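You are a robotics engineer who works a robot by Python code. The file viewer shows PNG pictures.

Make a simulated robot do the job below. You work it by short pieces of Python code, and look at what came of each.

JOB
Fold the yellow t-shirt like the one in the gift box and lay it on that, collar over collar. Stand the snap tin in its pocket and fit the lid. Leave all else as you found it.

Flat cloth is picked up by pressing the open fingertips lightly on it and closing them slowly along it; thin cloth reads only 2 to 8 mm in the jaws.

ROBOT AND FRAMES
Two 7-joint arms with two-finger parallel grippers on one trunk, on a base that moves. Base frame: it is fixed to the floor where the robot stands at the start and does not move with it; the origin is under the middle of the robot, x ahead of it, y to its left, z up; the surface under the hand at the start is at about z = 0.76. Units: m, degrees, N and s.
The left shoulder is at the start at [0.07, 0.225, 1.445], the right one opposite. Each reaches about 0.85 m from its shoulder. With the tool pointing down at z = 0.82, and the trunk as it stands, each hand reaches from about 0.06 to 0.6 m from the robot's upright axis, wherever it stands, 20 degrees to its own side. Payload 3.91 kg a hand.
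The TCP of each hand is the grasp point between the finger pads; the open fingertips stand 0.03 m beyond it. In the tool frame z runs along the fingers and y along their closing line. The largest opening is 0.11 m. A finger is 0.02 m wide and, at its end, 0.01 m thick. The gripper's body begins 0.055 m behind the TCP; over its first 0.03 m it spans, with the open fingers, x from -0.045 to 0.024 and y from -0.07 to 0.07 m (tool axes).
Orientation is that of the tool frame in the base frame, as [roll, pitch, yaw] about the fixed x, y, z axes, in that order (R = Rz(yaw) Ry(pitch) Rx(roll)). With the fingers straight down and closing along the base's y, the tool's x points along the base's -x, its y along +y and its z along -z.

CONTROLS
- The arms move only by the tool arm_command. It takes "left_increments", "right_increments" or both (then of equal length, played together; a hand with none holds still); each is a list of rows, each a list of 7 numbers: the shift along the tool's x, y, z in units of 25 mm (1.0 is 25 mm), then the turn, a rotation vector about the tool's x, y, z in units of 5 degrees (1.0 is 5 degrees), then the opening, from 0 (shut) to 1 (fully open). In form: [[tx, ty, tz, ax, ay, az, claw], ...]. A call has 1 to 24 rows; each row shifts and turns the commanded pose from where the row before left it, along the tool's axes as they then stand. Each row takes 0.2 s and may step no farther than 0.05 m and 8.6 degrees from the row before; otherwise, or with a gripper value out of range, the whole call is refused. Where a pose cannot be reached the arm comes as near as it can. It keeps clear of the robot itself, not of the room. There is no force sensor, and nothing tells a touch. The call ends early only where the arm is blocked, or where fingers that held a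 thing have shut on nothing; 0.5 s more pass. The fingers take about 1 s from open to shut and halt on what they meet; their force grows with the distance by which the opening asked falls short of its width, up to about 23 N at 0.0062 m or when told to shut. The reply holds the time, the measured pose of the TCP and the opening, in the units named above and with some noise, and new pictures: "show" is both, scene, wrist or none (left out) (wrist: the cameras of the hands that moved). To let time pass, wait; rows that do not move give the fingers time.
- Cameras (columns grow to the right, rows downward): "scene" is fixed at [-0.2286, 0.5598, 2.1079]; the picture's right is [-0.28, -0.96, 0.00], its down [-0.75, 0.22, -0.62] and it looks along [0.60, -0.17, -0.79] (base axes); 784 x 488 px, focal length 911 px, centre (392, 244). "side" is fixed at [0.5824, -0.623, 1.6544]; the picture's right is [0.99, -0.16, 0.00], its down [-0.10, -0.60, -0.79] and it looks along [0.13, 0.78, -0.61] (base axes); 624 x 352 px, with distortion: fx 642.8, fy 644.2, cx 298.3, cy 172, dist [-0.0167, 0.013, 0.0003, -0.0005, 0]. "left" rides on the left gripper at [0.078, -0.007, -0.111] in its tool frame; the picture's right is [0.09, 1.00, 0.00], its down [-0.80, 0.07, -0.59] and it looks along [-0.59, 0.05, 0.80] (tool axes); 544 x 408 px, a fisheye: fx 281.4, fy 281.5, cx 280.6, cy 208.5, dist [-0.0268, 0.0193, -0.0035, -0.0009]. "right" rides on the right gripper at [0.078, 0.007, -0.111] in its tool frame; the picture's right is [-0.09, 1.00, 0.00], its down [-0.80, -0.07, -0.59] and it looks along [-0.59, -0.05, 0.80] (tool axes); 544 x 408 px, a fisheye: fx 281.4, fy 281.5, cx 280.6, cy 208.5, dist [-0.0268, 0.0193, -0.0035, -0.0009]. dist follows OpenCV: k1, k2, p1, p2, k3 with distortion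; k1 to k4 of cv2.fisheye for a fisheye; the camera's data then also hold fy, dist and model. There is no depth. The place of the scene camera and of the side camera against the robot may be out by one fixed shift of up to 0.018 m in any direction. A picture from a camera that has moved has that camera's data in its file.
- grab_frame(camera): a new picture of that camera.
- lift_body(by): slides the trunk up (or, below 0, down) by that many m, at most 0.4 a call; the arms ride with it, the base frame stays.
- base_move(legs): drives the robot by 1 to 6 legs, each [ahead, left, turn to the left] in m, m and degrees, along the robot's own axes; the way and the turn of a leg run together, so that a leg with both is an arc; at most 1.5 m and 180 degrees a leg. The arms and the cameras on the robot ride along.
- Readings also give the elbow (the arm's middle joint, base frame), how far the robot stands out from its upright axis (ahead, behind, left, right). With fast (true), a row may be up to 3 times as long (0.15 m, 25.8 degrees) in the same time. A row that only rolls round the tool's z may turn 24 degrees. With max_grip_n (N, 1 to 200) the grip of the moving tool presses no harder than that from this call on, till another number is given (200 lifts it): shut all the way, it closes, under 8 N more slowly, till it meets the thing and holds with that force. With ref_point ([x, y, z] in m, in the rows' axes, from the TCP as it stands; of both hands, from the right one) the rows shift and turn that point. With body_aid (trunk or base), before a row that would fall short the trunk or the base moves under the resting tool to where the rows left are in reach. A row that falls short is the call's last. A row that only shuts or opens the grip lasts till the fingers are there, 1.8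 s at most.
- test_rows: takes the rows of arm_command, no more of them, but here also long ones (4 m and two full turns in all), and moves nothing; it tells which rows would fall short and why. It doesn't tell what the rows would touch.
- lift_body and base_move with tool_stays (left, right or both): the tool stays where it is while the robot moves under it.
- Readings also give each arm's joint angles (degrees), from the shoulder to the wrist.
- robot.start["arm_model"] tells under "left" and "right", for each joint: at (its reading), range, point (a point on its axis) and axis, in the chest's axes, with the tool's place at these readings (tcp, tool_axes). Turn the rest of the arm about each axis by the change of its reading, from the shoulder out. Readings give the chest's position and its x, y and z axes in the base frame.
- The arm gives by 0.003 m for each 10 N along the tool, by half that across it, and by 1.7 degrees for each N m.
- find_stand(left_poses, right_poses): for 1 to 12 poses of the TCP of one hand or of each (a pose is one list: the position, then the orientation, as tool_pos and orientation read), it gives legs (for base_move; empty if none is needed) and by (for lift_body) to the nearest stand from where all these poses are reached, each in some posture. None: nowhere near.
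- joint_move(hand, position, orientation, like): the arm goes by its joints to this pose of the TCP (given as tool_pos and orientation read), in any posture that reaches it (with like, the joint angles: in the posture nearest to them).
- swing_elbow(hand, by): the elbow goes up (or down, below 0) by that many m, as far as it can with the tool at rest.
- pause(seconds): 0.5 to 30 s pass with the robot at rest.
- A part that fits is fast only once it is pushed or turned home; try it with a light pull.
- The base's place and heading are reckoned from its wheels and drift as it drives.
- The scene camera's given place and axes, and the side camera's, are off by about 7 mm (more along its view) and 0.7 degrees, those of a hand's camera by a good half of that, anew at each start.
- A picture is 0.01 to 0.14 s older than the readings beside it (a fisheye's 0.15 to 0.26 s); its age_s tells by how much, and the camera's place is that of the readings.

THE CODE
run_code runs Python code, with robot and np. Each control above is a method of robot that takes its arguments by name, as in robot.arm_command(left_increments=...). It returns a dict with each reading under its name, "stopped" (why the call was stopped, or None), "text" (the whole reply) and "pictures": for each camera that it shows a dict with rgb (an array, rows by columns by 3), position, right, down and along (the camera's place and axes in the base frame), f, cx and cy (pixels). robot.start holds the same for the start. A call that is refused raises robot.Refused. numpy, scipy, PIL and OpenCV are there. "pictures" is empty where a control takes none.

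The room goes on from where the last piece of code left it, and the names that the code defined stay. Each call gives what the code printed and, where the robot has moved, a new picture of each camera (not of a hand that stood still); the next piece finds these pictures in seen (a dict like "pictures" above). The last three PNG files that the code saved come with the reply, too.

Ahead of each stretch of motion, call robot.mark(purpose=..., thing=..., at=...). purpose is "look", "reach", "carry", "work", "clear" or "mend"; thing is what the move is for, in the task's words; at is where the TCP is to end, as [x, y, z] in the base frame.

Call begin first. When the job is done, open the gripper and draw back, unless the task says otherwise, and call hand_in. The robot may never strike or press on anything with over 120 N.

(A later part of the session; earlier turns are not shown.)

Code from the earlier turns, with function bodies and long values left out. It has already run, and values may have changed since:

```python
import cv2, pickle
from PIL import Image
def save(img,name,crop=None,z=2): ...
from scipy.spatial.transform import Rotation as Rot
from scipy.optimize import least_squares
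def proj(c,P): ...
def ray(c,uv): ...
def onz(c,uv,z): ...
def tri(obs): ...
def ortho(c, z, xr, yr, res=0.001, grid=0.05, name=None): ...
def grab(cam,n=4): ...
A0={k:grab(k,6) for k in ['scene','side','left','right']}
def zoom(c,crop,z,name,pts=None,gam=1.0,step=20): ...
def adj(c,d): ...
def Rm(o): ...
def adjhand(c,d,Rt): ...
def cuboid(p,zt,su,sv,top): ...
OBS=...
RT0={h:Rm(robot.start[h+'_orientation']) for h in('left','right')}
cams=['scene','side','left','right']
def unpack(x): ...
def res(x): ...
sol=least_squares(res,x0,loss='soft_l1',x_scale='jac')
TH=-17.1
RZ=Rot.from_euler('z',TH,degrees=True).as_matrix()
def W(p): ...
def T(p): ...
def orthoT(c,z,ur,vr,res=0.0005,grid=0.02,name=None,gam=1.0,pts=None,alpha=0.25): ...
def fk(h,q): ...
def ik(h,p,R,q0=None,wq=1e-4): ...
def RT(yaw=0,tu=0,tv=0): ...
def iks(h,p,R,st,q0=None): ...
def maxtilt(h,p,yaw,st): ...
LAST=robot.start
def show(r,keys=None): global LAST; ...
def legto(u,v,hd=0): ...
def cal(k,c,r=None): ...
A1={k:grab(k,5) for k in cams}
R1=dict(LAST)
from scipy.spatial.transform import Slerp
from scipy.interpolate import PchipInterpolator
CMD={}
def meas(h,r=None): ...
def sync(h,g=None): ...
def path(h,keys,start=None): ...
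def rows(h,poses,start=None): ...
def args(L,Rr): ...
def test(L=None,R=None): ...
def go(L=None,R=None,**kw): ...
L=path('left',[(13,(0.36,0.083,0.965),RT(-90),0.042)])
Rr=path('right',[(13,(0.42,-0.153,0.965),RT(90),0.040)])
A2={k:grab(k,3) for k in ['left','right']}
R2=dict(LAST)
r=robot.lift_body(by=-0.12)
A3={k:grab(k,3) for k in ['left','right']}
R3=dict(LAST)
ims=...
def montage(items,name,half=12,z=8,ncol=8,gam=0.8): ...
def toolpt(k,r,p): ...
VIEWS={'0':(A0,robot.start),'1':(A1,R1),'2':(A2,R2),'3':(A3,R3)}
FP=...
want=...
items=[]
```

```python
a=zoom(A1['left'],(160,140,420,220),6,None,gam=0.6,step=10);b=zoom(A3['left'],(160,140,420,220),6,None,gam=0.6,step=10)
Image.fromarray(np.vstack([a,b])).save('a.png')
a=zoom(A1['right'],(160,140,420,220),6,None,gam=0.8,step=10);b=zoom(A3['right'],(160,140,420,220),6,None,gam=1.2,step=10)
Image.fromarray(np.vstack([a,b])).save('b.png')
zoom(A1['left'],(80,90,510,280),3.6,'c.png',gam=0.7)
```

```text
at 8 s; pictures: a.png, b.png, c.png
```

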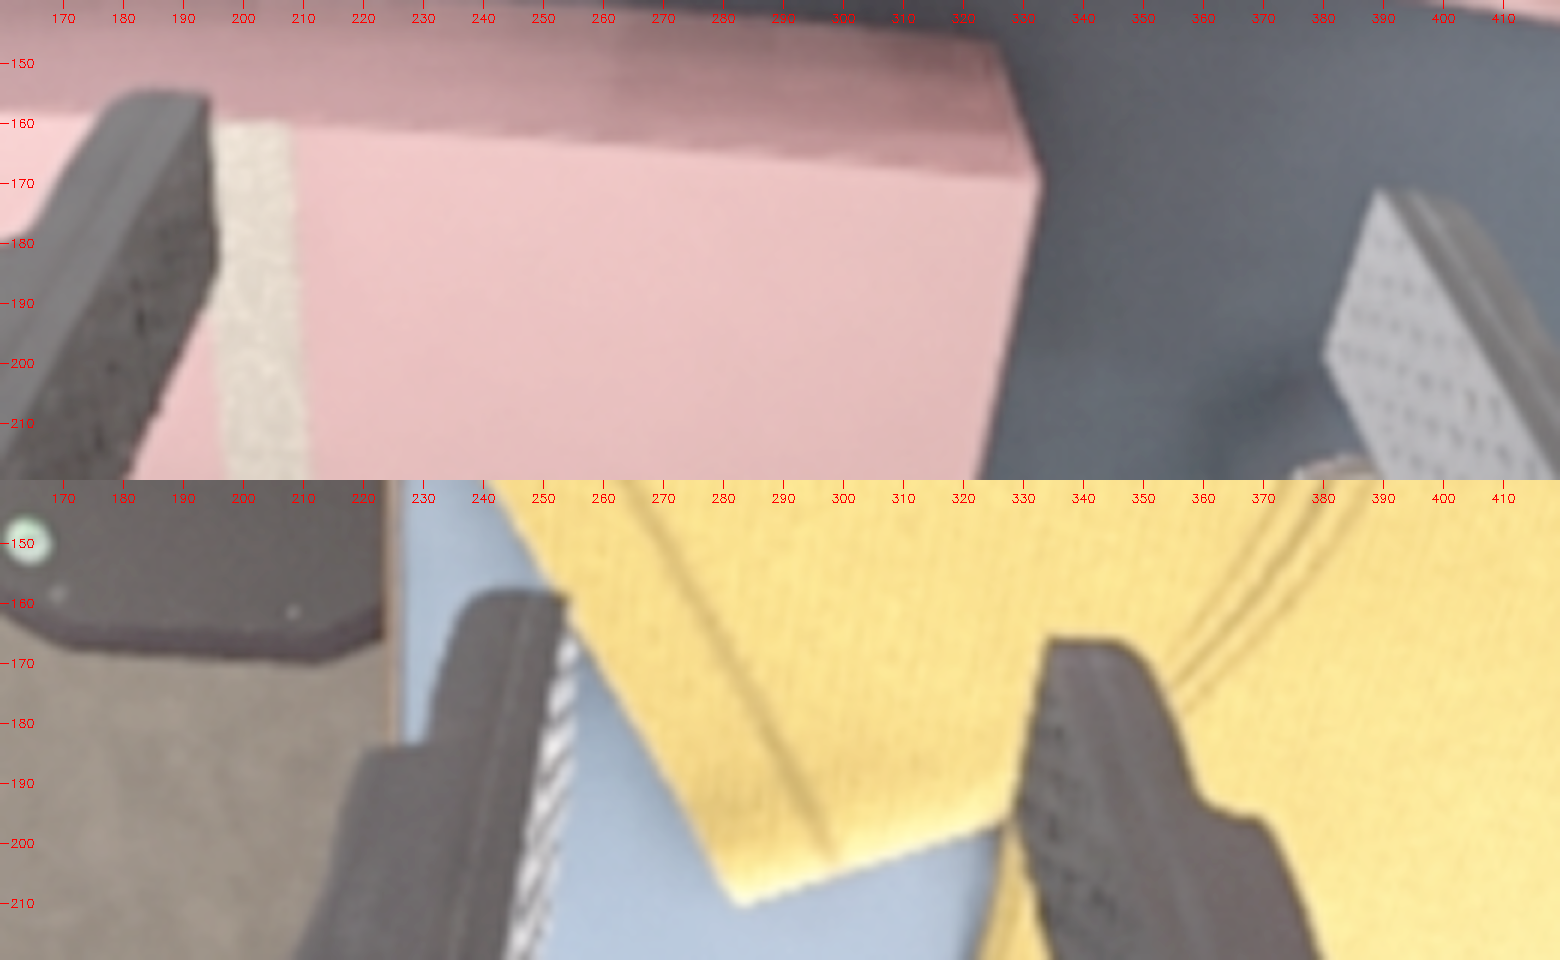

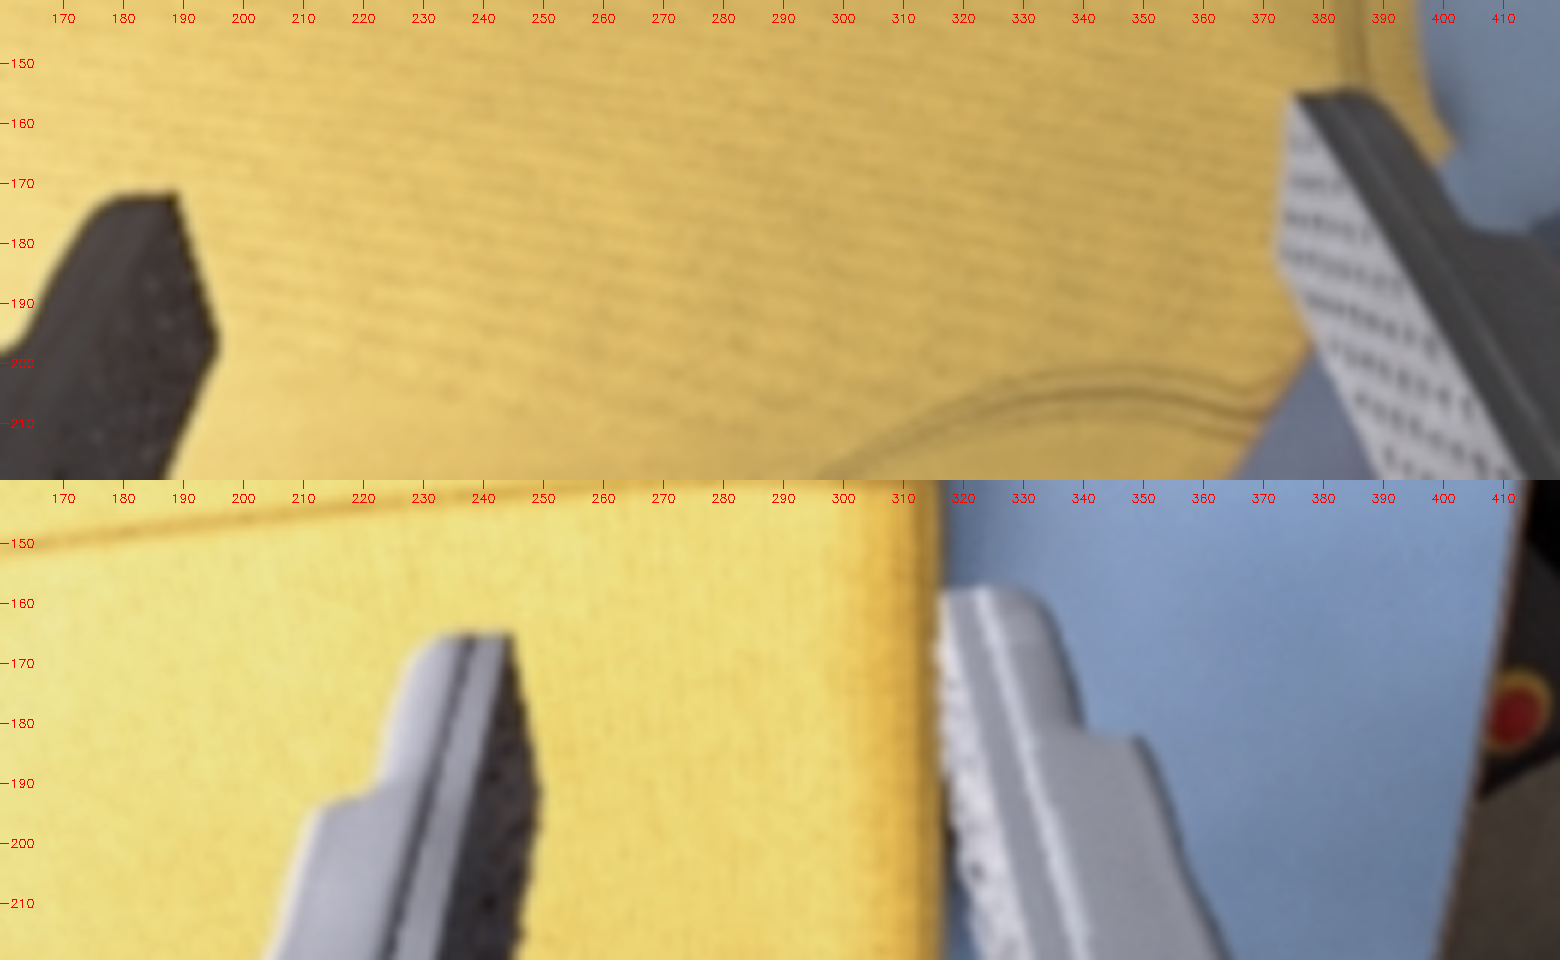

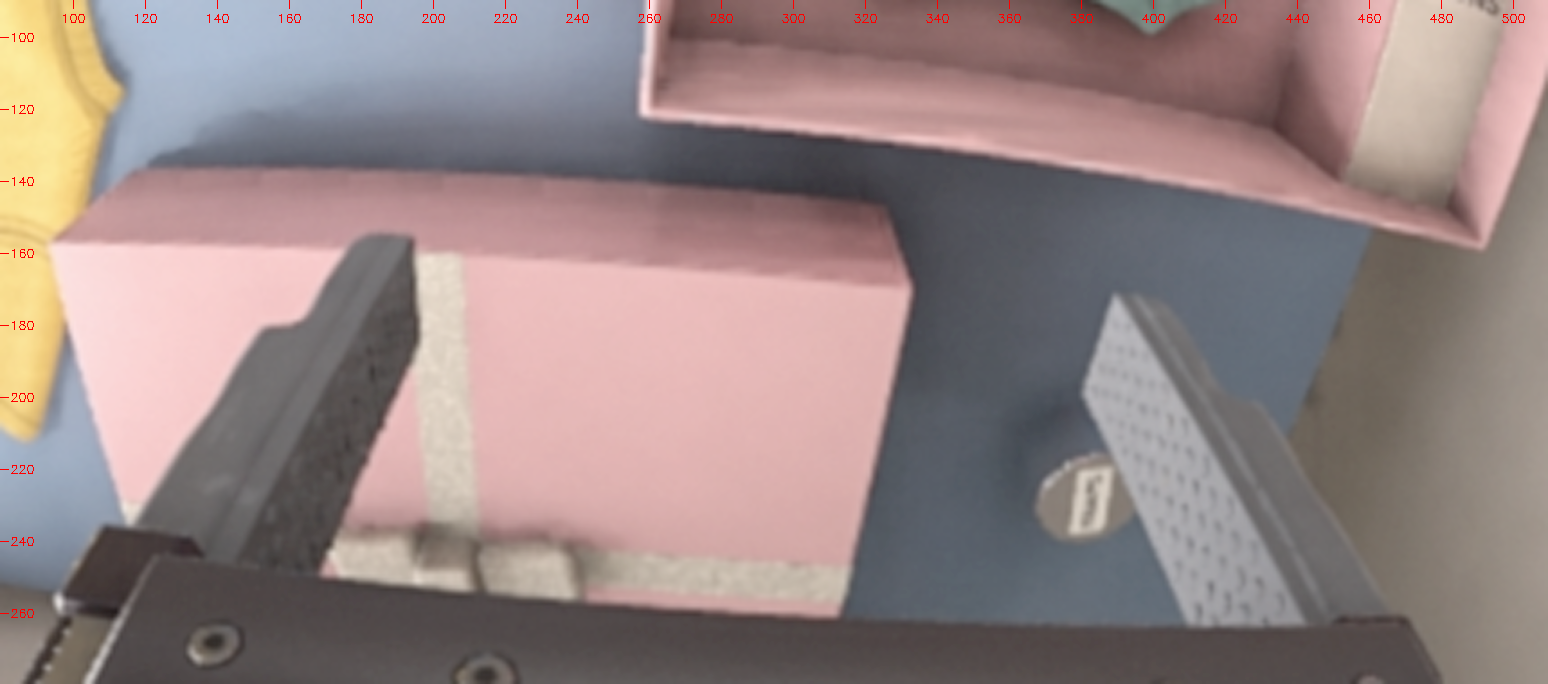

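```python
OB=[('0',c,n,uv) for c,n,uv in OBS]
OB+=[('1','left',n,uv) for n,uv in [(('box',1,-1,1),(257.2,122.3)),(('box',1,1,1),(492.2,158.7)),(('lid',-1,-1,1),(93.2,156.5)),(('lid',-1,1,1),(333.3,169.5)),(('lid',-1,1,0),(325.8,146.5)),(('lid',-1,-1,0),(120,137)),('tin',(381.3,228)),('gcolL',(399.5,99.3)),('colN',(109.2,47.1)),('colF',(113.9,115.3)),('slF',(88.2,212.6)),('slF2',(51.3,189.9))]]
OB+=[('1','right',n,uv) for n,uv in [('colN',(409.9,94.6)),('colF',(401.8,165)),('apN',(237,14.8)),('hemN',(97.4,57.6)),('slF2',(279,246.6))]]
OB+=[('2','left',n,uv) for n,uv in [('colN',(411.1,33.9)),('colF',(472.6,57.8)),('slN',(248.3,88.3)),('slN2',(281.3,151.8)),('apN',(313.3,141.4))]]
OB+=[('2','right',n,uv) for n,uv in [('hemN',(305,85.3)),('hemF',(99.9,116)),(('tab',-1,-1,0),(376.4,32.1)),('slF2',(121.8,226.4))]]
OB+=[('3','left',n,uv) for n,uv in [('colN',(474.4,43.5)),('slN',(231,120.9)),('slN2',(282.6,210.8))]]
OB+=[('3','right',n,uv) for n,uv in [('hemN',(316.4,118.9)),('hemF',(43.6,157.5)),(('tab',-1,-1,0),(420.5,38.6))]]
OB+=[('0','right',n,uv) for n,uv in [('slN2',(182.5,98.6)),('apN',(194,128.4)),('hemN',(59,114.5)),('hemF',(87.4,251.4))]]
OB+=[('0','scene','gcolL',(364.5,312.5)),('0','scene','btn',(386,361))]
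FO=[('1','left',-1,1,(194.6,155.0)),('1','left',-1,-1,(196.2,183.0)),('1','left',1,1,(389.3,170.7)),('1','left',1,-1,(379.8,198.5)),('3','left',-1,1,(254.5,158.5)),('3','left',1,1,(333.8,165.3)),('3','left',1,-1,(328.5,193.5)),
('1','right',-1,1,(189.0,171.2)),('1','right',-1,-1,(196.2,197.5)),('1','right',1,1,(374.7,155.0)),('1','right',1,-1,(371.8,183)),('3','right',-1,1,(244.8,165.0)),('3','right',-1,-1,(249.8,192)),('3','right',1,1,(316.0,158.0))]
def drift(c,d):
    R=Rot.from_euler('z',d[2],degrees=True).as_matrix();c=dict(c);c['position']=R@c['position']+[d[0],d[1],0]
    for k in('right','down','along'):c[k]=R@c[k]
    return c
def BA(OB,FO,stands,ztprior=(0.76,0.005)):
    # stands: view -> index of drift block (None = reference)
    names=sorted({o[2] for o in OB if isinstance(o[2],str)});nd=1+max(v for v in stands.values() if v is not None)
    keys=sorted({(o[0],o[1]) for o in OB}|{(o[0],o[1]) for o in FO});Rt={(v,k):Rm(VIEWS[v][1][k+'_orientation']) for v,k in keys if k in RT0}
    x0=np.r_[sol.x[:42],np.zeros(3*nd),[0.0095,0.03,0]];o=len(x0)
    x0=np.r_[x0,np.concatenate([tri([(VIEWS[v][0][c],uv) for v,c,n,uv in OB if n==m])[0] for m in names])]
    def unp(x):
        Cs={}
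        for v,k in keys:
            d=x[6*cams.index(k):6*cams.index(k)+6];c=VIEWS[v][0][k]
            Cs[v,k]=adjhand(c,d,Rt[v,k]) if k in RT0 else adj(c,d)
        return Cs,{'box':x[25:31],'lid':x[31:37],'tab':np.r_[x[37:42],0]},{n:x[o+3*i:o+3+3*i] for i,n in enumerate(names)}
    def f(x):
        Cs,M,P=unp(x);r=[];Cd={(v,k):(drift(c,x[42+3*stands[v]:45+3*stands[v]]) if k in RT0 and stands.get(v) is not None else c) for (v,k),c in Cs.items()}
        for v,c,n,uv in OB:
            p=P[n] if isinstance(n,str) else cuboid(M[n[0]],x[24],*n[1:])
            r+=list((proj(Cd[v,c],p)-uv)/(1.0 if isinstance(n,str) else 0.7))
        hx,tz,dy=x[o-3:o]
        for v,k,sy,sx,uv in FO:
            R=VIEWS[v][1];r+=list((proj(Cs[v,k],toolpt(k,R,(sx*hx,sy*(R[k+'_grip_width']/2+dy),tz)))-uv)/0.6)
        for i,c in enumerate(cams):
            r+=list(x[6*i:6*i+3]/(0.004 if c in RT0 else 0.015))+list(x[6*i+3:6*i+6]/(0.4 if c in RT0 else 0.7))
        r+=[(x[24]-ztprior[0])/ztprior[1],(hx-0.01)/0.001,(tz-0.03)/0.001,dy/0.0005]
        r+=list(x[42:42+3*nd]/np.tile([0.01,0.01,1],nd))
        return np.array(r)
    s=least_squares(f,x0,loss='soft_l1',x_scale='jac');Cs,M,P=unp(s.x);sd=np.sqrt(np.diag(np.linalg.inv(s.jac.T@s.jac)))
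    print(s.x[:24].reshape(4,6));print('zt',s.x[24],sd[24],'drift/finger',s.x[42:o])
    for k in M:print(k,T([M[k][0],M[k][1],0])[:2],M[k][2]-TH,M[k][3:])
    print('sd',sd[25:37])
    for k in P:print(k,T(P[k]))
    r=f(s.x)
    for i,ob in enumerate(OB+FO):
        if np.abs(r[2*i:2*i+2]).max()>1.6:print(ob,r[2*i:2*i+2])
    return s,M,P
s2,M,P=BA(OB,FO,{'0':0})
CAL={c:s2.x[6*i:6*i+6].copy() for i,c in enumerate(cams)}
```

```text
[[-0.0012 -0.0016 -0.0074  0.167  -0.9552 -0.3851]
 [-0.0056 -0.0179 -0.0108  0.163   0.0695 -0.5   ]
 [-0.0008 -0.0065  0.0045  0.1344  0.1172  0.141 ]
 [ 0.0043  0.0004 -0.0037  0.0068  0.0321  0.5145]]
zt 0.75723865916257 0.0014394085733197026 drift/finger [-0.0011 -0.0002 -0.2286  0.0096  0.0298  0.0007]
box [0.4513 0.5173] -0.5980285706051163 [0.2317 0.2716 0.0792]
lid [0.7372 0.3185] -0.6264856461210684 [0.2421 0.2833 0.0626]
tab [0.5868 0.2151] -0.6245019830091145 [0.5503 0.9003 0.    ]
sd [0.0008 0.0007 0.1477 0.0009 0.001  0.0009 0.0012 0.0008 0.1672 0.0015 0.001  0.001 ]
apN [0.3957 0.0327 0.7591]
btn [0.4362 0.4956 0.7769]
colF [0.582  0.1812 0.761 ]
colN [0.4896 0.1843 0.7608]
gcolL [0.5382 0.5372 0.7741]
hemF [ 0.6551 -0.1791  0.766 ]
hemN [ 0.391  -0.1708  0.7652]
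knot [0.7369 0.3188 0.8393]
pkFL [0.4746 0.6484 0.8124]
pkFR [0.4752 0.6022 0.8123]
pkNL [0.4277 0.649  0.8119]
pkNR [0.4276 0.6028 0.8127]
slF [0.7528 0.0794 0.7601]
slF2 [0.7033 0.0087 0.7642]
slN [0.3155 0.0935 0.7604]
slN2 [0.3593 0.0183 0.7634]
tin [0.7148 0.5553 0.7935]
('1', 'left', ('lid', -1, -1, 0), (120, 137)) [-3.7294 -0.4274]
('1', 'right', 'apN', (237, 14.8)) [32.3308  0.9932]
('2', 'right', ('tab', -1, -1, 0), (376.4, 32.1)) [-3.86   -0.0917]
('3', 'right', ('tab', -1, -1, 0), (420.5, 38.6)) [ 1.8917 -0.0658]
at 8 s; pictures: none, as the robot has not moved
```

```python
OB=[o for o in OB if not(o[:3] in [('1','right','apN'),('1','left',('lid',-1,-1,0)),('2','right',('tab',-1,-1,0))])]
TH=-17.7;RZ=Rot.from_euler('z',TH,degrees=True).as_matrix()
s2,M,P=BA(OB,FO,{'0':0})
CAL={c:s2.x[6*i:6*i+6].copy() for i,c in enumerate(cams)}
for h in('left','right'):sync(h);print(CMD[h])
ims=[orthoT(cal(k,A[k],R),0.761,(0.28,0.72),(-0.24,0.22),res=0.0006) for A,R,k in((A2,R2,'left'),(A1,R1,'right'),(A3,R3,'left'),(A3,R3,'right'))]
Image.fromarray(np.vstack([np.hstack(ims[:2]),np.hstack(ims[2:])])).save('a.png')
```

```text
[[-0.0004 -0.0019 -0.0072  0.1715 -0.9287 -0.3748]
 [-0.006  -0.0176 -0.0119  0.1974  0.0518 -0.4999]
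 [-0.0009 -0.0066  0.0044  0.1043  0.1417  0.1225]
 [ 0.0043  0.0002 -0.0039 -0.0289  0.0481  0.4644]]
zt 0.7573779475312901 0.001414128734174138 drift/finger [-0.0008 -0.0004 -0.232   0.0096  0.0298  0.0007]
box [0.4458 0.522 ] 0.012144786493177406 [0.2315 0.2716 0.0792]
lid [0.7336 0.3262] -0.026041405557002406 [0.242  0.2834 0.0626]
tab [0.5847 0.2213] 0.01748413329268317 [0.5497 0.9002 0.    ]
sd [0.0008 0.0007 0.1467 0.0009 0.001  0.0009 0.0012 0.0008 0.1733 0.0015 0.001  0.001 ]
apN [0.3959 0.038  0.7602]
btn [0.431  0.5001 0.7771]
colF [0.5801 0.1875 0.7611]
colN [0.4877 0.1895 0.7608]
gcolL [0.5324 0.5428 0.7744]
hemF [ 0.6571 -0.172   0.7657]
hemN [ 0.3929 -0.1668  0.7652]
knot [0.7333 0.3266 0.8394]
pkFL [0.4677 0.6532 0.8126]
pkFR [0.4687 0.607  0.8125]
pkNL [0.4208 0.6533 0.8121]
pkNR [0.4213 0.6072 0.8129]
slF [0.7521 0.0874 0.7598]
slF2 [0.7032 0.0163 0.764 ]
slN [0.3146 0.0968 0.7605]
slN2 [0.3592 0.0221 0.7635]
tin [0.7086 0.5628 0.7937]
[array([0.3582, 0.0859, 0.8461]), array([[-0.0105,  0.9999,  0.0017],
       [ 0.9999,  0.0105,  0.0018],
       [ 0.0017,  0.0017, -1.    ]]), np.float64(0.042)]
[array([ 0.4197, -0.1498,  0.8458]), array([[ 0.0122, -0.9999, -0.    ],
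       [-0.9999, -0.0122,  0.0017],
       [-0.0017,  0.    , -1.    ]]), np.float64(0.04)]
at 8 s; pictures: a.png
```

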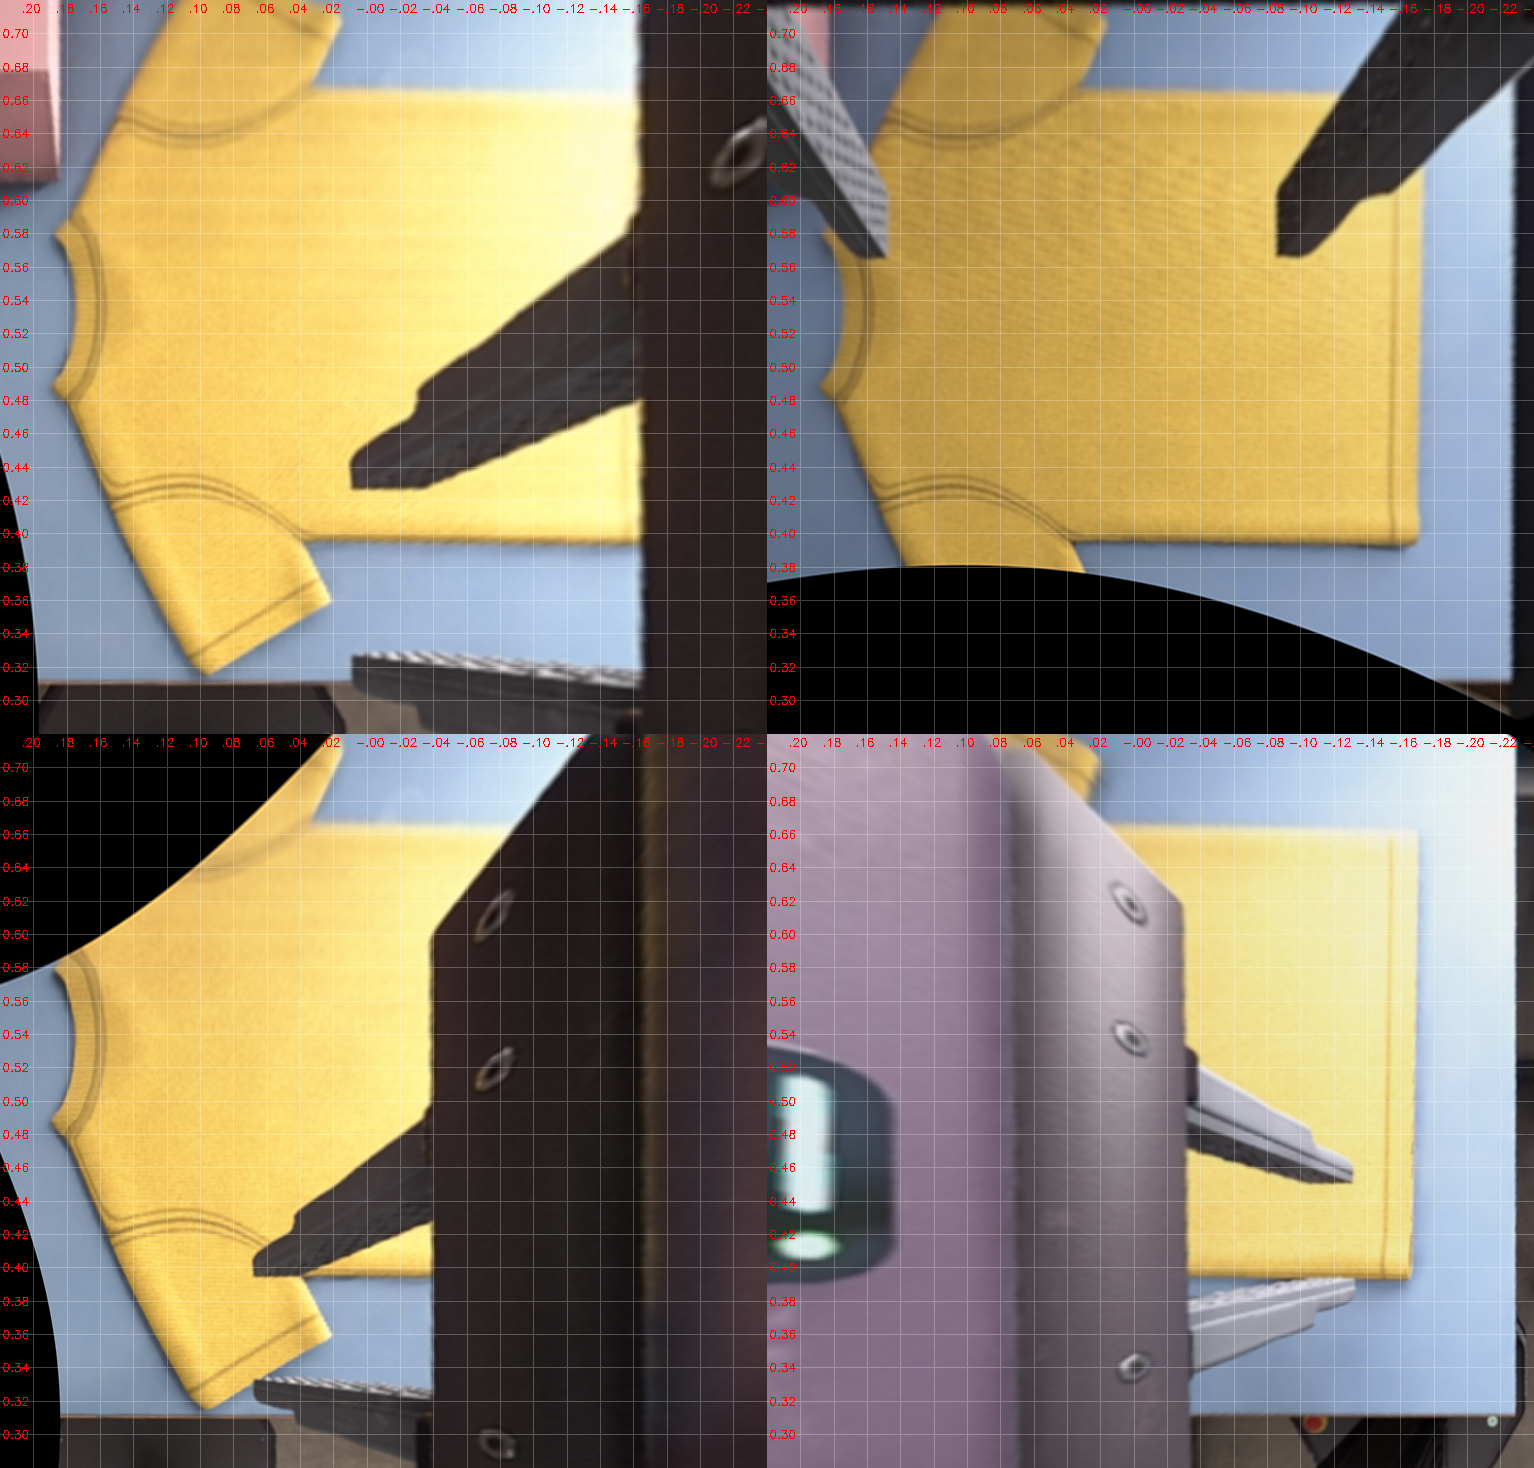

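```python
ZT=0.7574
L=path('left',[(4,(0.346,0.090,0.800),RT(-90),0.042),(7,(0.346,0.090,0.7885),None,None)])
Rr=path('right',[(4,(0.413,-0.151,0.800),RT(90),0.040),(7,(0.413,-0.151,0.7885),None,None)])
robot.mark(purpose='reach',thing='yellow t-shirt, near sleeve and hem corner',at=W([0.346,0.09,0.7885]).tolist())
r=go(L,Rr)
def two(name='a.png',crop=(140,70,440,270),z=2.6,n=2,gam=0.9):
    global G
    G={k:cal(k,grab(k,n)) for k in('left','right')}
    Image.fromarray(np.hstack([zoom(G[k],crop,z,None,gam=gam) for k in('left','right')])).save(name)
two()
```

```text
t=9.4 stopped=None
 left T=[0.3462 0.09   0.7922] w=0.0421 z=[ 0.002 -0.005 -1.   ] x=[-0.002  1.    -0.005] q=[-21.  22. -37. 111. -23. -81. -25.] el=[0.1  0.34 1.05]
 right T=[ 0.4141 -0.1509  0.7919] w=0.0396 z=[ 0.007  0.    -1.   ] x=[ 0.003 -1.     0.   ] q=[-23.  10.  -8. 108. -43. -80. -36.] el=[ 0.09 -0.26  1.05]
 base [0.119 0.019] hd -0.2 chest [0.121 0.018 1.325] out [0.35, 0.26, 0.4, 0.34]
  err left [0.2 0.  3.7] mm [-0.3 -0.1  0.1]
  err right [1.1 0.1 3.4] mm [ 0.  -0.4  0.2]
at 9 s; pictures: scene, right, left, side, a.png
```

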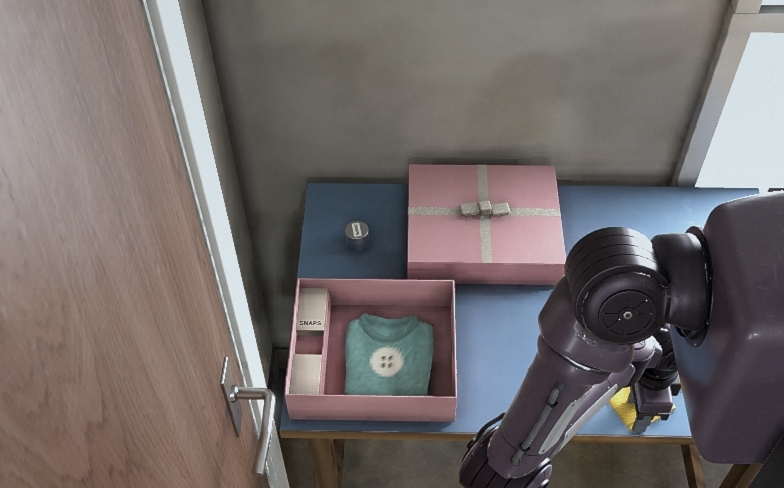

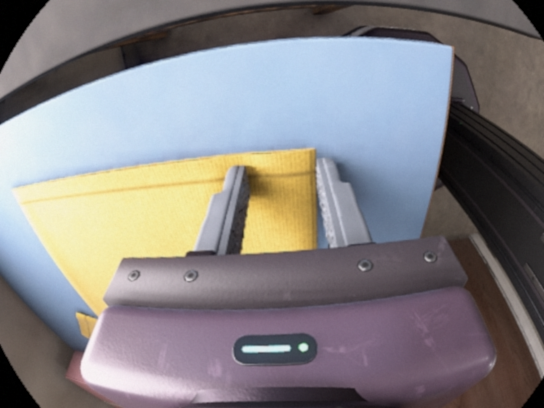

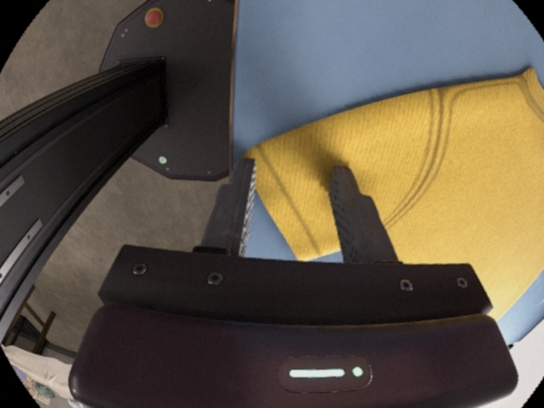

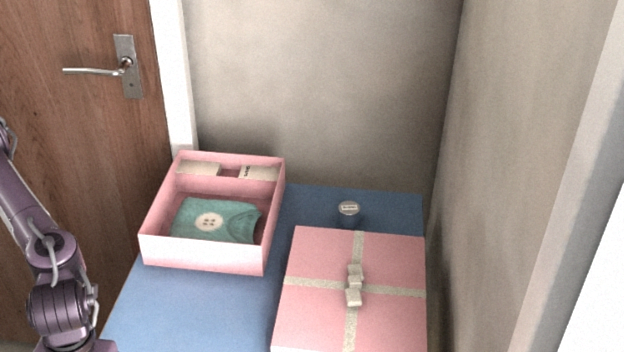

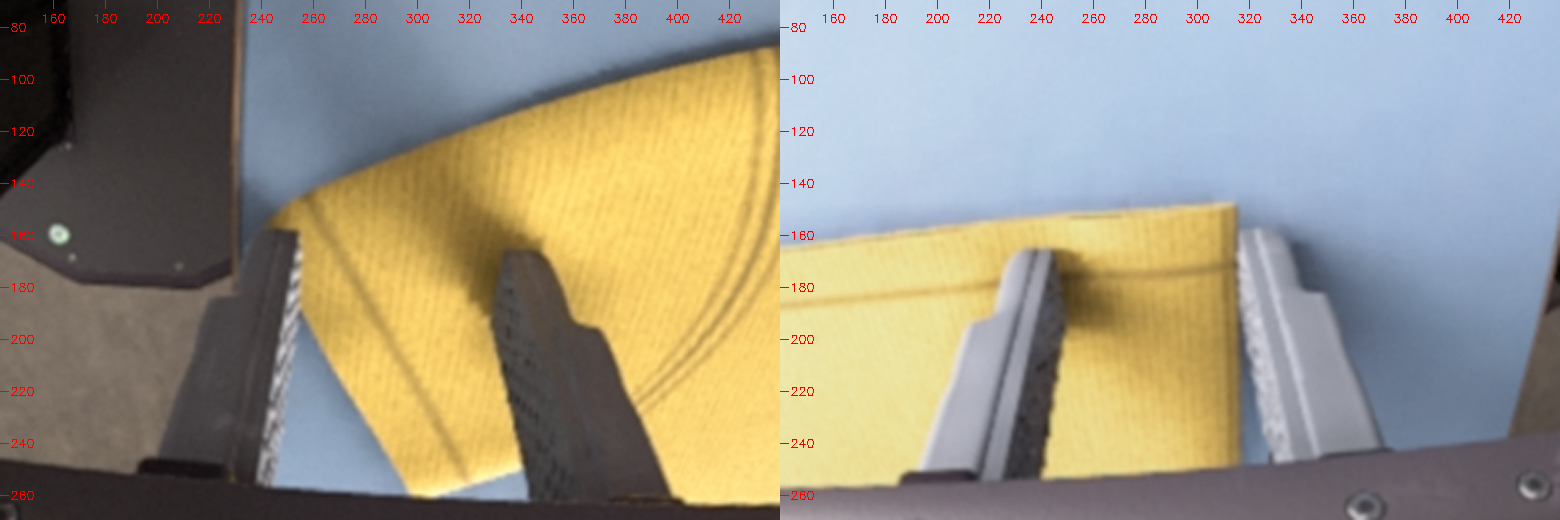

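```python
def pinch(h,d,n=8,hold=2,dz=0.0,wend=0.004):
    p,R,g=CMD[h];d=np.array(d,float);out=[]
    for i in range(1,n+1):
        w=g+(wend-g)*i/n;out.append((p+d*(g-w)/2+[0,0,dz],R,w))
    return out+[(out[-1][0],R,0.0)]*hold
robot.mark(purpose='work',thing='pinch the near side of the yellow t-shirt',at=W([0.365,0.09,0.79]).tolist())
r=go(pinch('left',(1,0,0),dz=0.0012),pinch('right',(1,0,0),dz=0.0012))
two()
```

```text
t=12.0 stopped=None
 left T=[0.3634 0.089  0.7922] w=0.0039 z=[ 0.004 -0.003 -1.   ] x=[-0.003  1.    -0.003] q=[-20.  19. -35. 109. -25. -82. -27.] el=[0.11 0.33 1.05]
 right T=[ 0.43   -0.15    0.7922] w=0.0039 z=[ 0.003 -0.002 -1.   ] x=[-0.    -1.     0.002] q=[-20.   8.  -7. 106. -44. -82. -37.] el=[ 0.11 -0.25  1.04]
 base [0.119 0.019] hd -0.2 chest [0.12  0.018 1.325] out [0.36, 0.26, 0.38, 0.32]
  err left [-1.6 -1.   2.5] mm [-0.2 -0.2  0.2]
  err right [-1.   1.   2.5] mm [-0.1 -0.2  0. ]
at 12 s; pictures: scene, right, left, side, a.png
```

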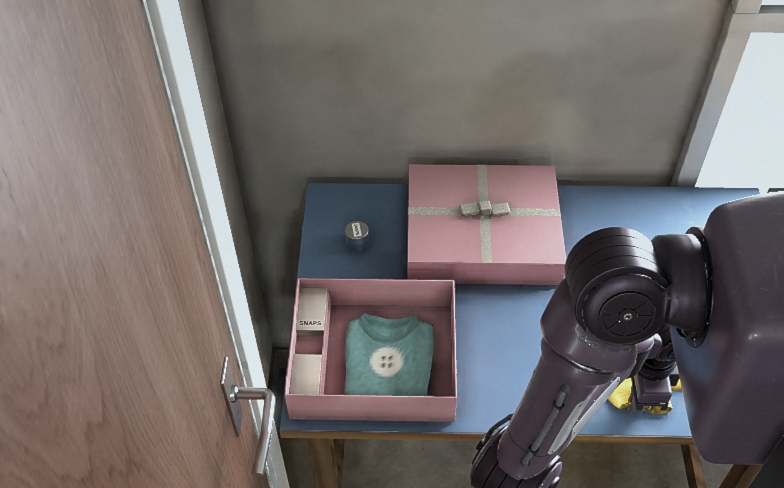

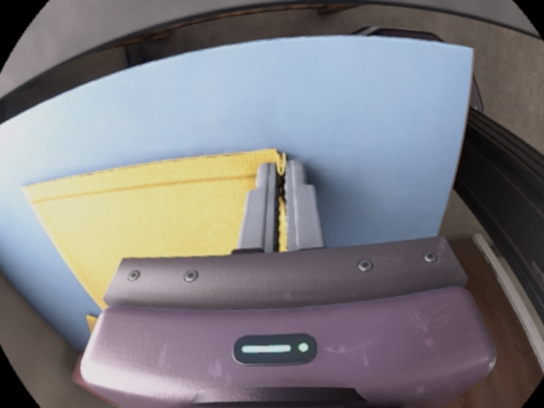

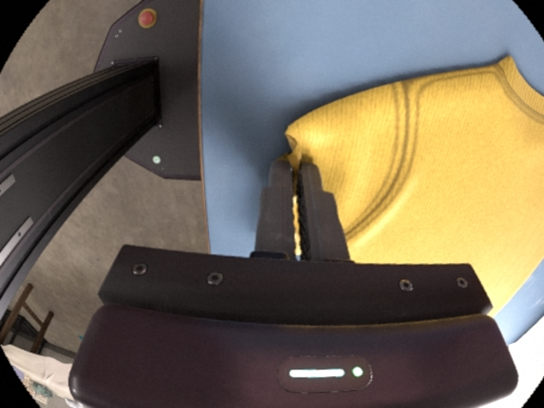

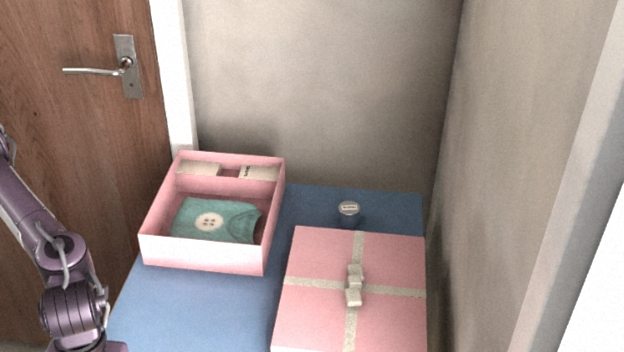

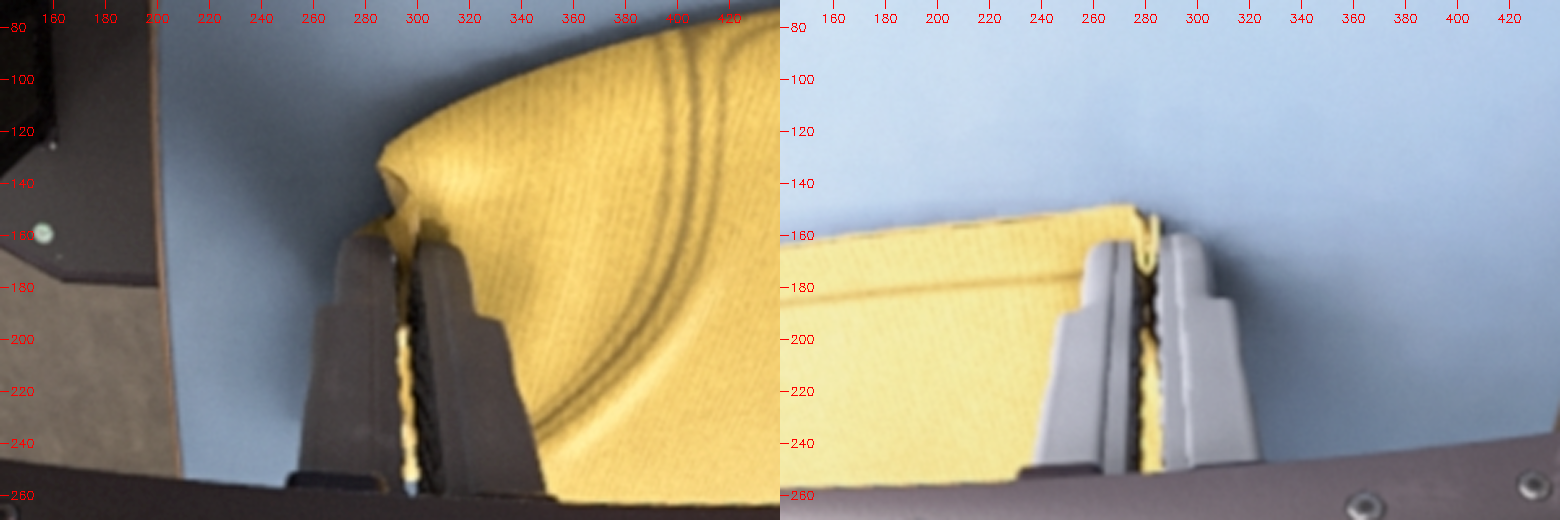

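```python
def arc(h,end,hgt,Rend,n,ease=True):
    p,R,g=CMD[h];tip0=p+0.03*R[:,2];end=np.array(end,float);sl=Slerp([0,1],Rot.from_matrix([R,Rend]));out=[]
    for i in range(1,n+1):
        s=i/n
        if ease:s=0.5*s+0.5*(3*s*s-2*s**3)
        ph=np.pi*s;f=(1-np.cos(ph))/2
        tip=tip0+(end-tip0)*f;tip[2]=tip0[2]+(end[2]-tip0[2])*s+hgt*np.sin(ph)
        RR=sl(s).as_matrix();out.append((tip-0.03*RR[:,2],RR,g))
    return out
L=arc('left',(0.553,0.089,0.773),0.078,RT(-90,-30),16)
Rr=arc('right',(0.481,-0.151,0.773),0.018,RT(90,-28),16)
t=test(L,Rr)
if 'every row' in t['text']:
    robot.mark(purpose='work',thing='fold the near side of the yellow t-shirt',at=W(L[-1][0]).tolist())
    r=go(L,Rr);two(crop=(20,20,540,290),z=1.5)
```

```text
left_increments 16 max step 0.024 m 2.3 deg
right_increments 16 max step 0.007 m 2.2 deg
every row is in reach
t=19.5 stopped=None
 left T=[0.5679 0.0891 0.7986] w=0.0037 z=[-0.497 -0.003 -0.868] x=[ 0.     1.    -0.003] q=[  70.  -10. -142.   31.  -64.   50.   49.] el=[0.46 0.18 1.21]
 right T=[ 0.4956 -0.1508  0.7994] w=0.0039 z=[-0.469 -0.001 -0.883] x=[-0.003 -1.     0.003] q=[   3.   -6.    1.   80.  -17. -112.  -72.] el=[ 0.23 -0.17  1.03]
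 base [0.119 0.019] hd -0.2 chest [0.126 0.017 1.325] out [0.6, 0.26, 0.29, 0.29]
  err left [-0.1  0.1 -0.4] mm [-0.2 -0.2  0. ]
  err right [ 0.5  0.2 -0.1] mm [-0.2  0.  -0.2]
at 20 s; pictures: scene, right, left, side, a.png
```

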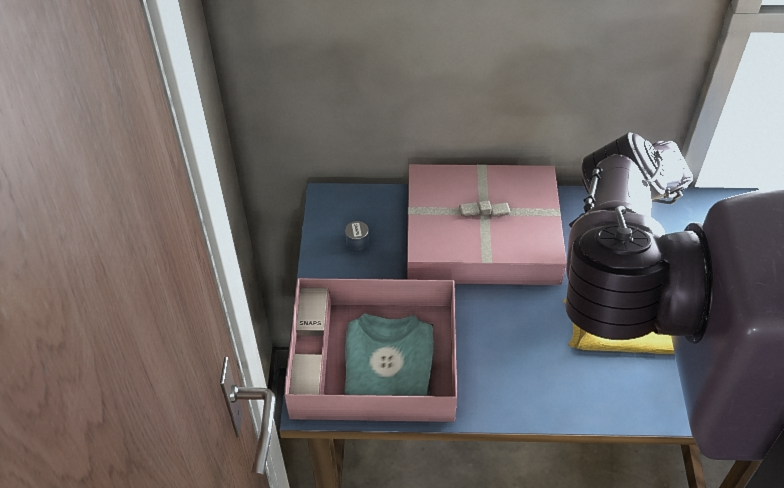

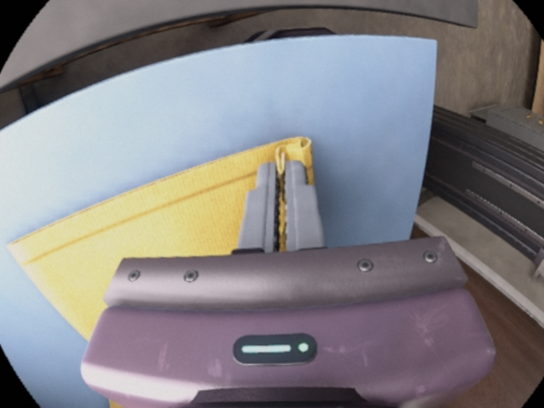

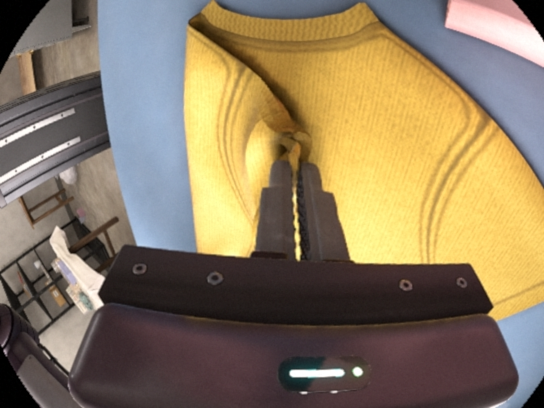

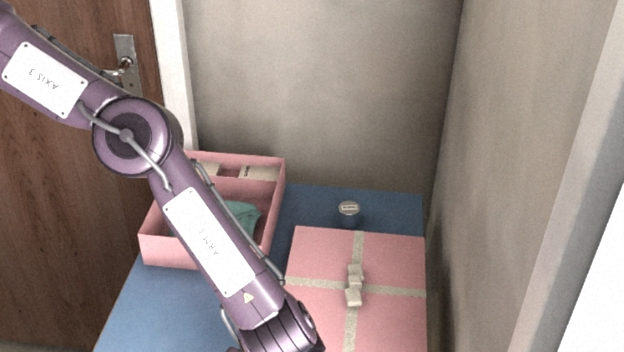

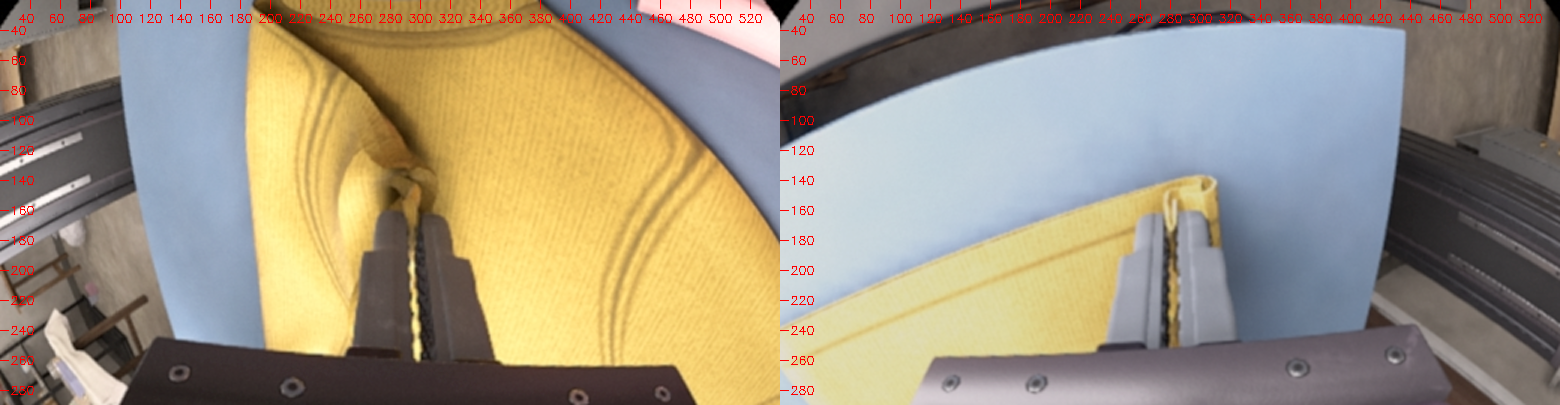

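```python
def look(name='a.png',z=0.765,ur=(0.40,0.78),vr=(-0.22,0.24),res=0.0006,ks=('left','right'),n=2,gam=1.0):
    global G
    G={k:cal(k,grab(k,n)) for k in ks}
    Image.fromarray(np.hstack([orthoT(G[k],z,ur,vr,res=res,gam=gam) for k in ks])).save(name)
look()
Image.fromarray(np.hstack([zoom(G[k],(210,100,370,230),5,None) for k in('left','right')])).save('b.png')
```

```text
at 20 s; pictures: a.png, b.png
```

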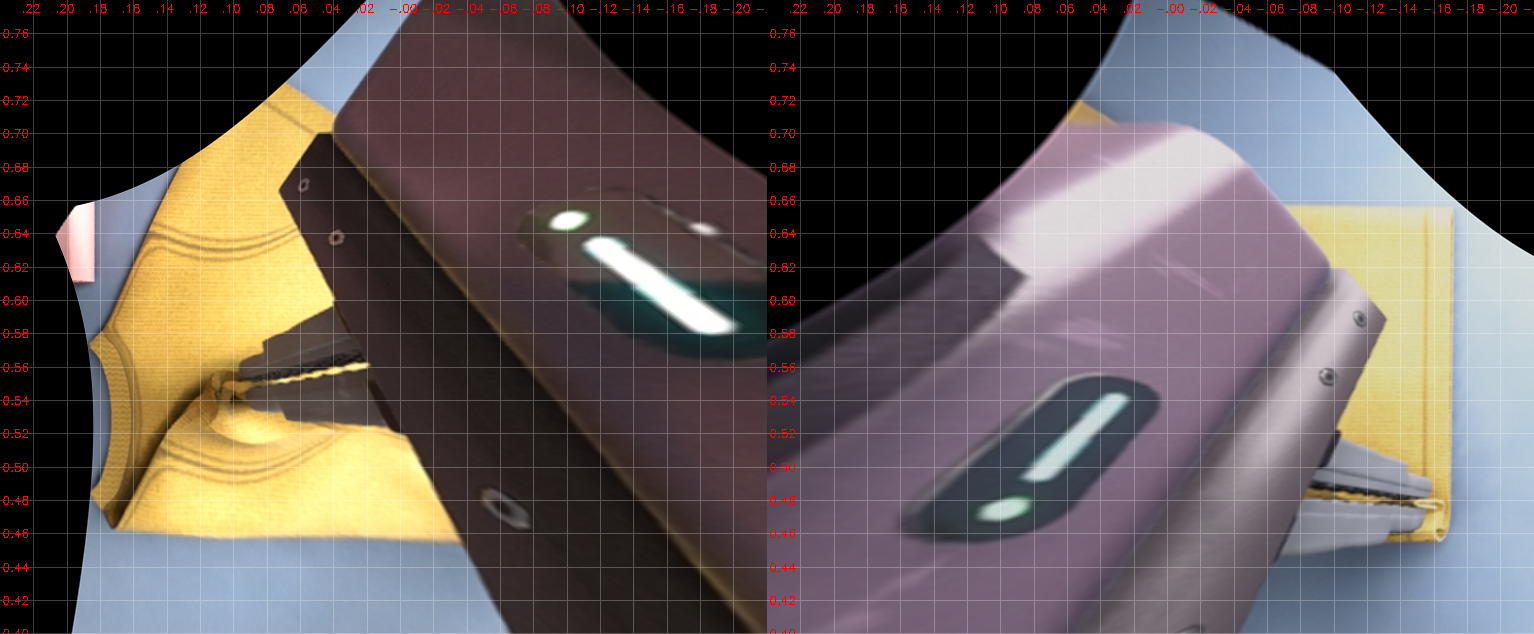

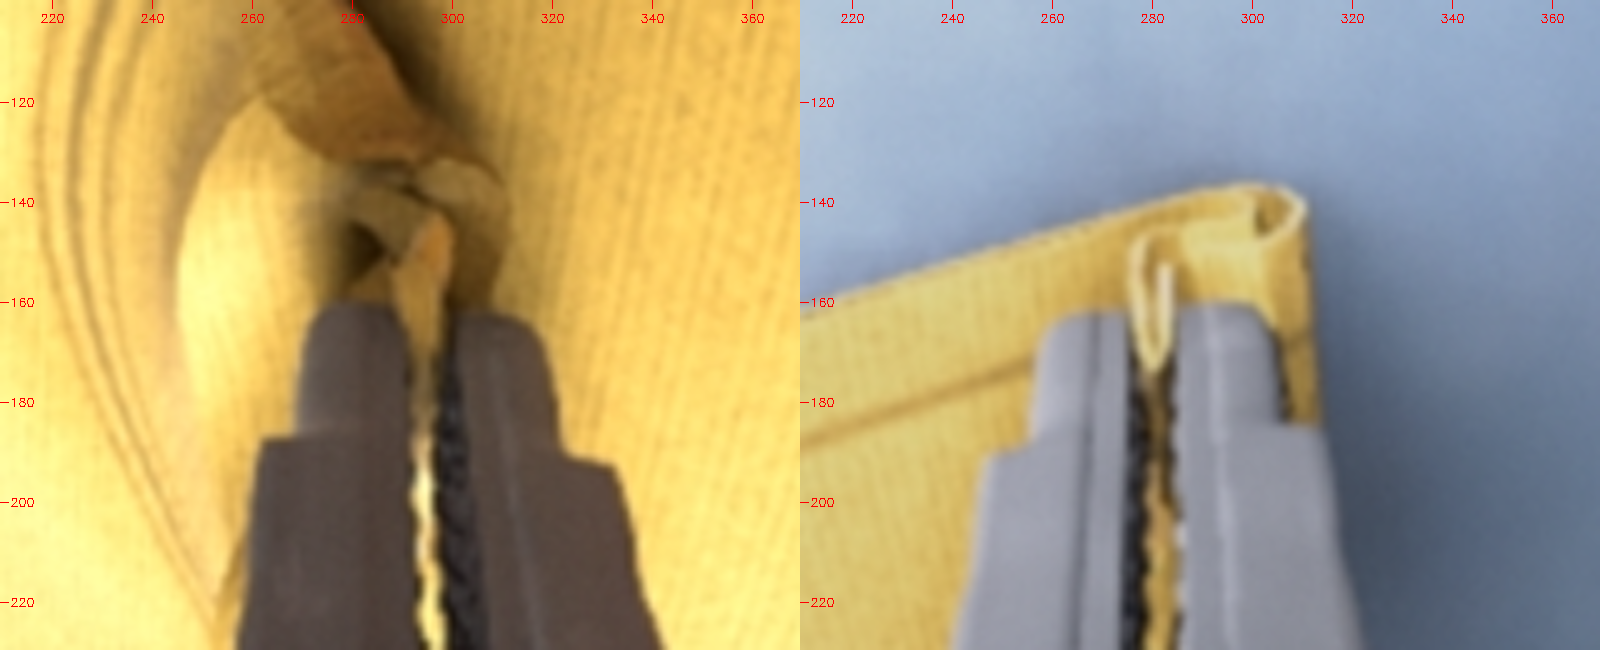

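```python
def release(h,w,n,low):
    """open to w, keeping the finger on the side of vector low where it is"""
    p,R,g=CMD[h];y=R[:,1]*np.sign(R[:,1]@np.array(low,float));g=LAST[h+'_grip_width']
    return [(p-y*(w-g)*i/n/2,R,g+(w-g)*i/n) for i in range(1,n+1)]
L=release('left',0.04,4,(1,0,0));Rr=release('right',0.036,4,(1,0,0))
L+=[L[-1]];Rr+=[Rr[-1]]
L+=path('left',[(4,L[-1][0]+[0.04,0,0.012],RT(-90,-26),None),(12,(0.70,0.082,0.85),RT(-90,0),0.042)],start=L[-1])
Rr+=path('right',[(4,Rr[-1][0]+[0.04,0,0.012],RT(90,-24),None),(12,(0.63,-0.155,0.86),RT(90,0),0.040)],start=Rr[-1])
t=test(L,Rr)
```

```text
left_increments 17 max step 0.019 m 3.3 deg
right_increments 17 max step 0.019 m 3.0 deg
every row is in reach
at 20 s; pictures: scene, side
```

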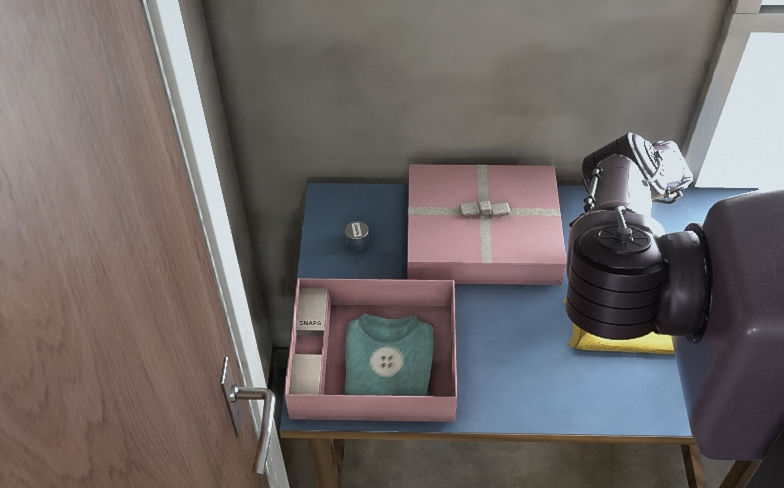

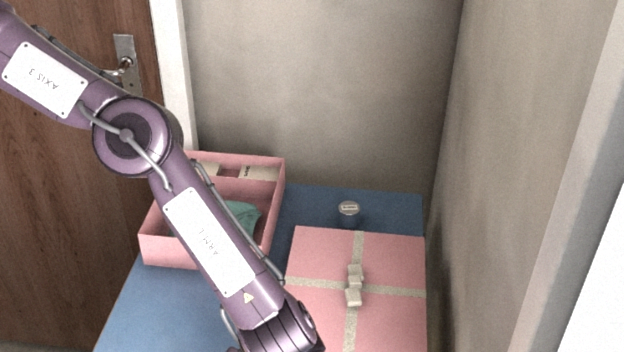

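```python
robot.mark(purpose='clear',thing='near side of the yellow t-shirt',at=W(L[4][0]).tolist())
r=go(L[:5],Rr[:5]);two(crop=(170,70,430,270),z=3)
```

```text
t=21.6 stopped=None
 left T=[0.5524 0.0887 0.8075] w=0.0405 z=[-0.497 -0.002 -0.868] x=[ 0.002  1.    -0.003] q=[  73.   -5. -134.   42.  -66.   40.   50.] el=[0.47 0.2  1.22]
 right T=[ 0.4813 -0.1508  0.8065] w=0.0359 z=[-0.468  0.001 -0.884] x=[-0.005 -1.     0.002] q=[   0.   -7.    1.   84.  -17. -113.  -72.] el=[ 0.21 -0.17  1.03]
 base [0.119 0.019] hd -0.2 chest [0.126 0.017 1.325] out [0.59, 0.26, 0.29, 0.29]
  err left [ 0.1 -0.3 -0.6] mm [-0.2 -0.2 -0.1]
  err right [ 0.4  0.2 -0.5] mm [-0.1 -0.1 -0.3]
at 22 s; pictures: scene, right, left, side, a.png
```

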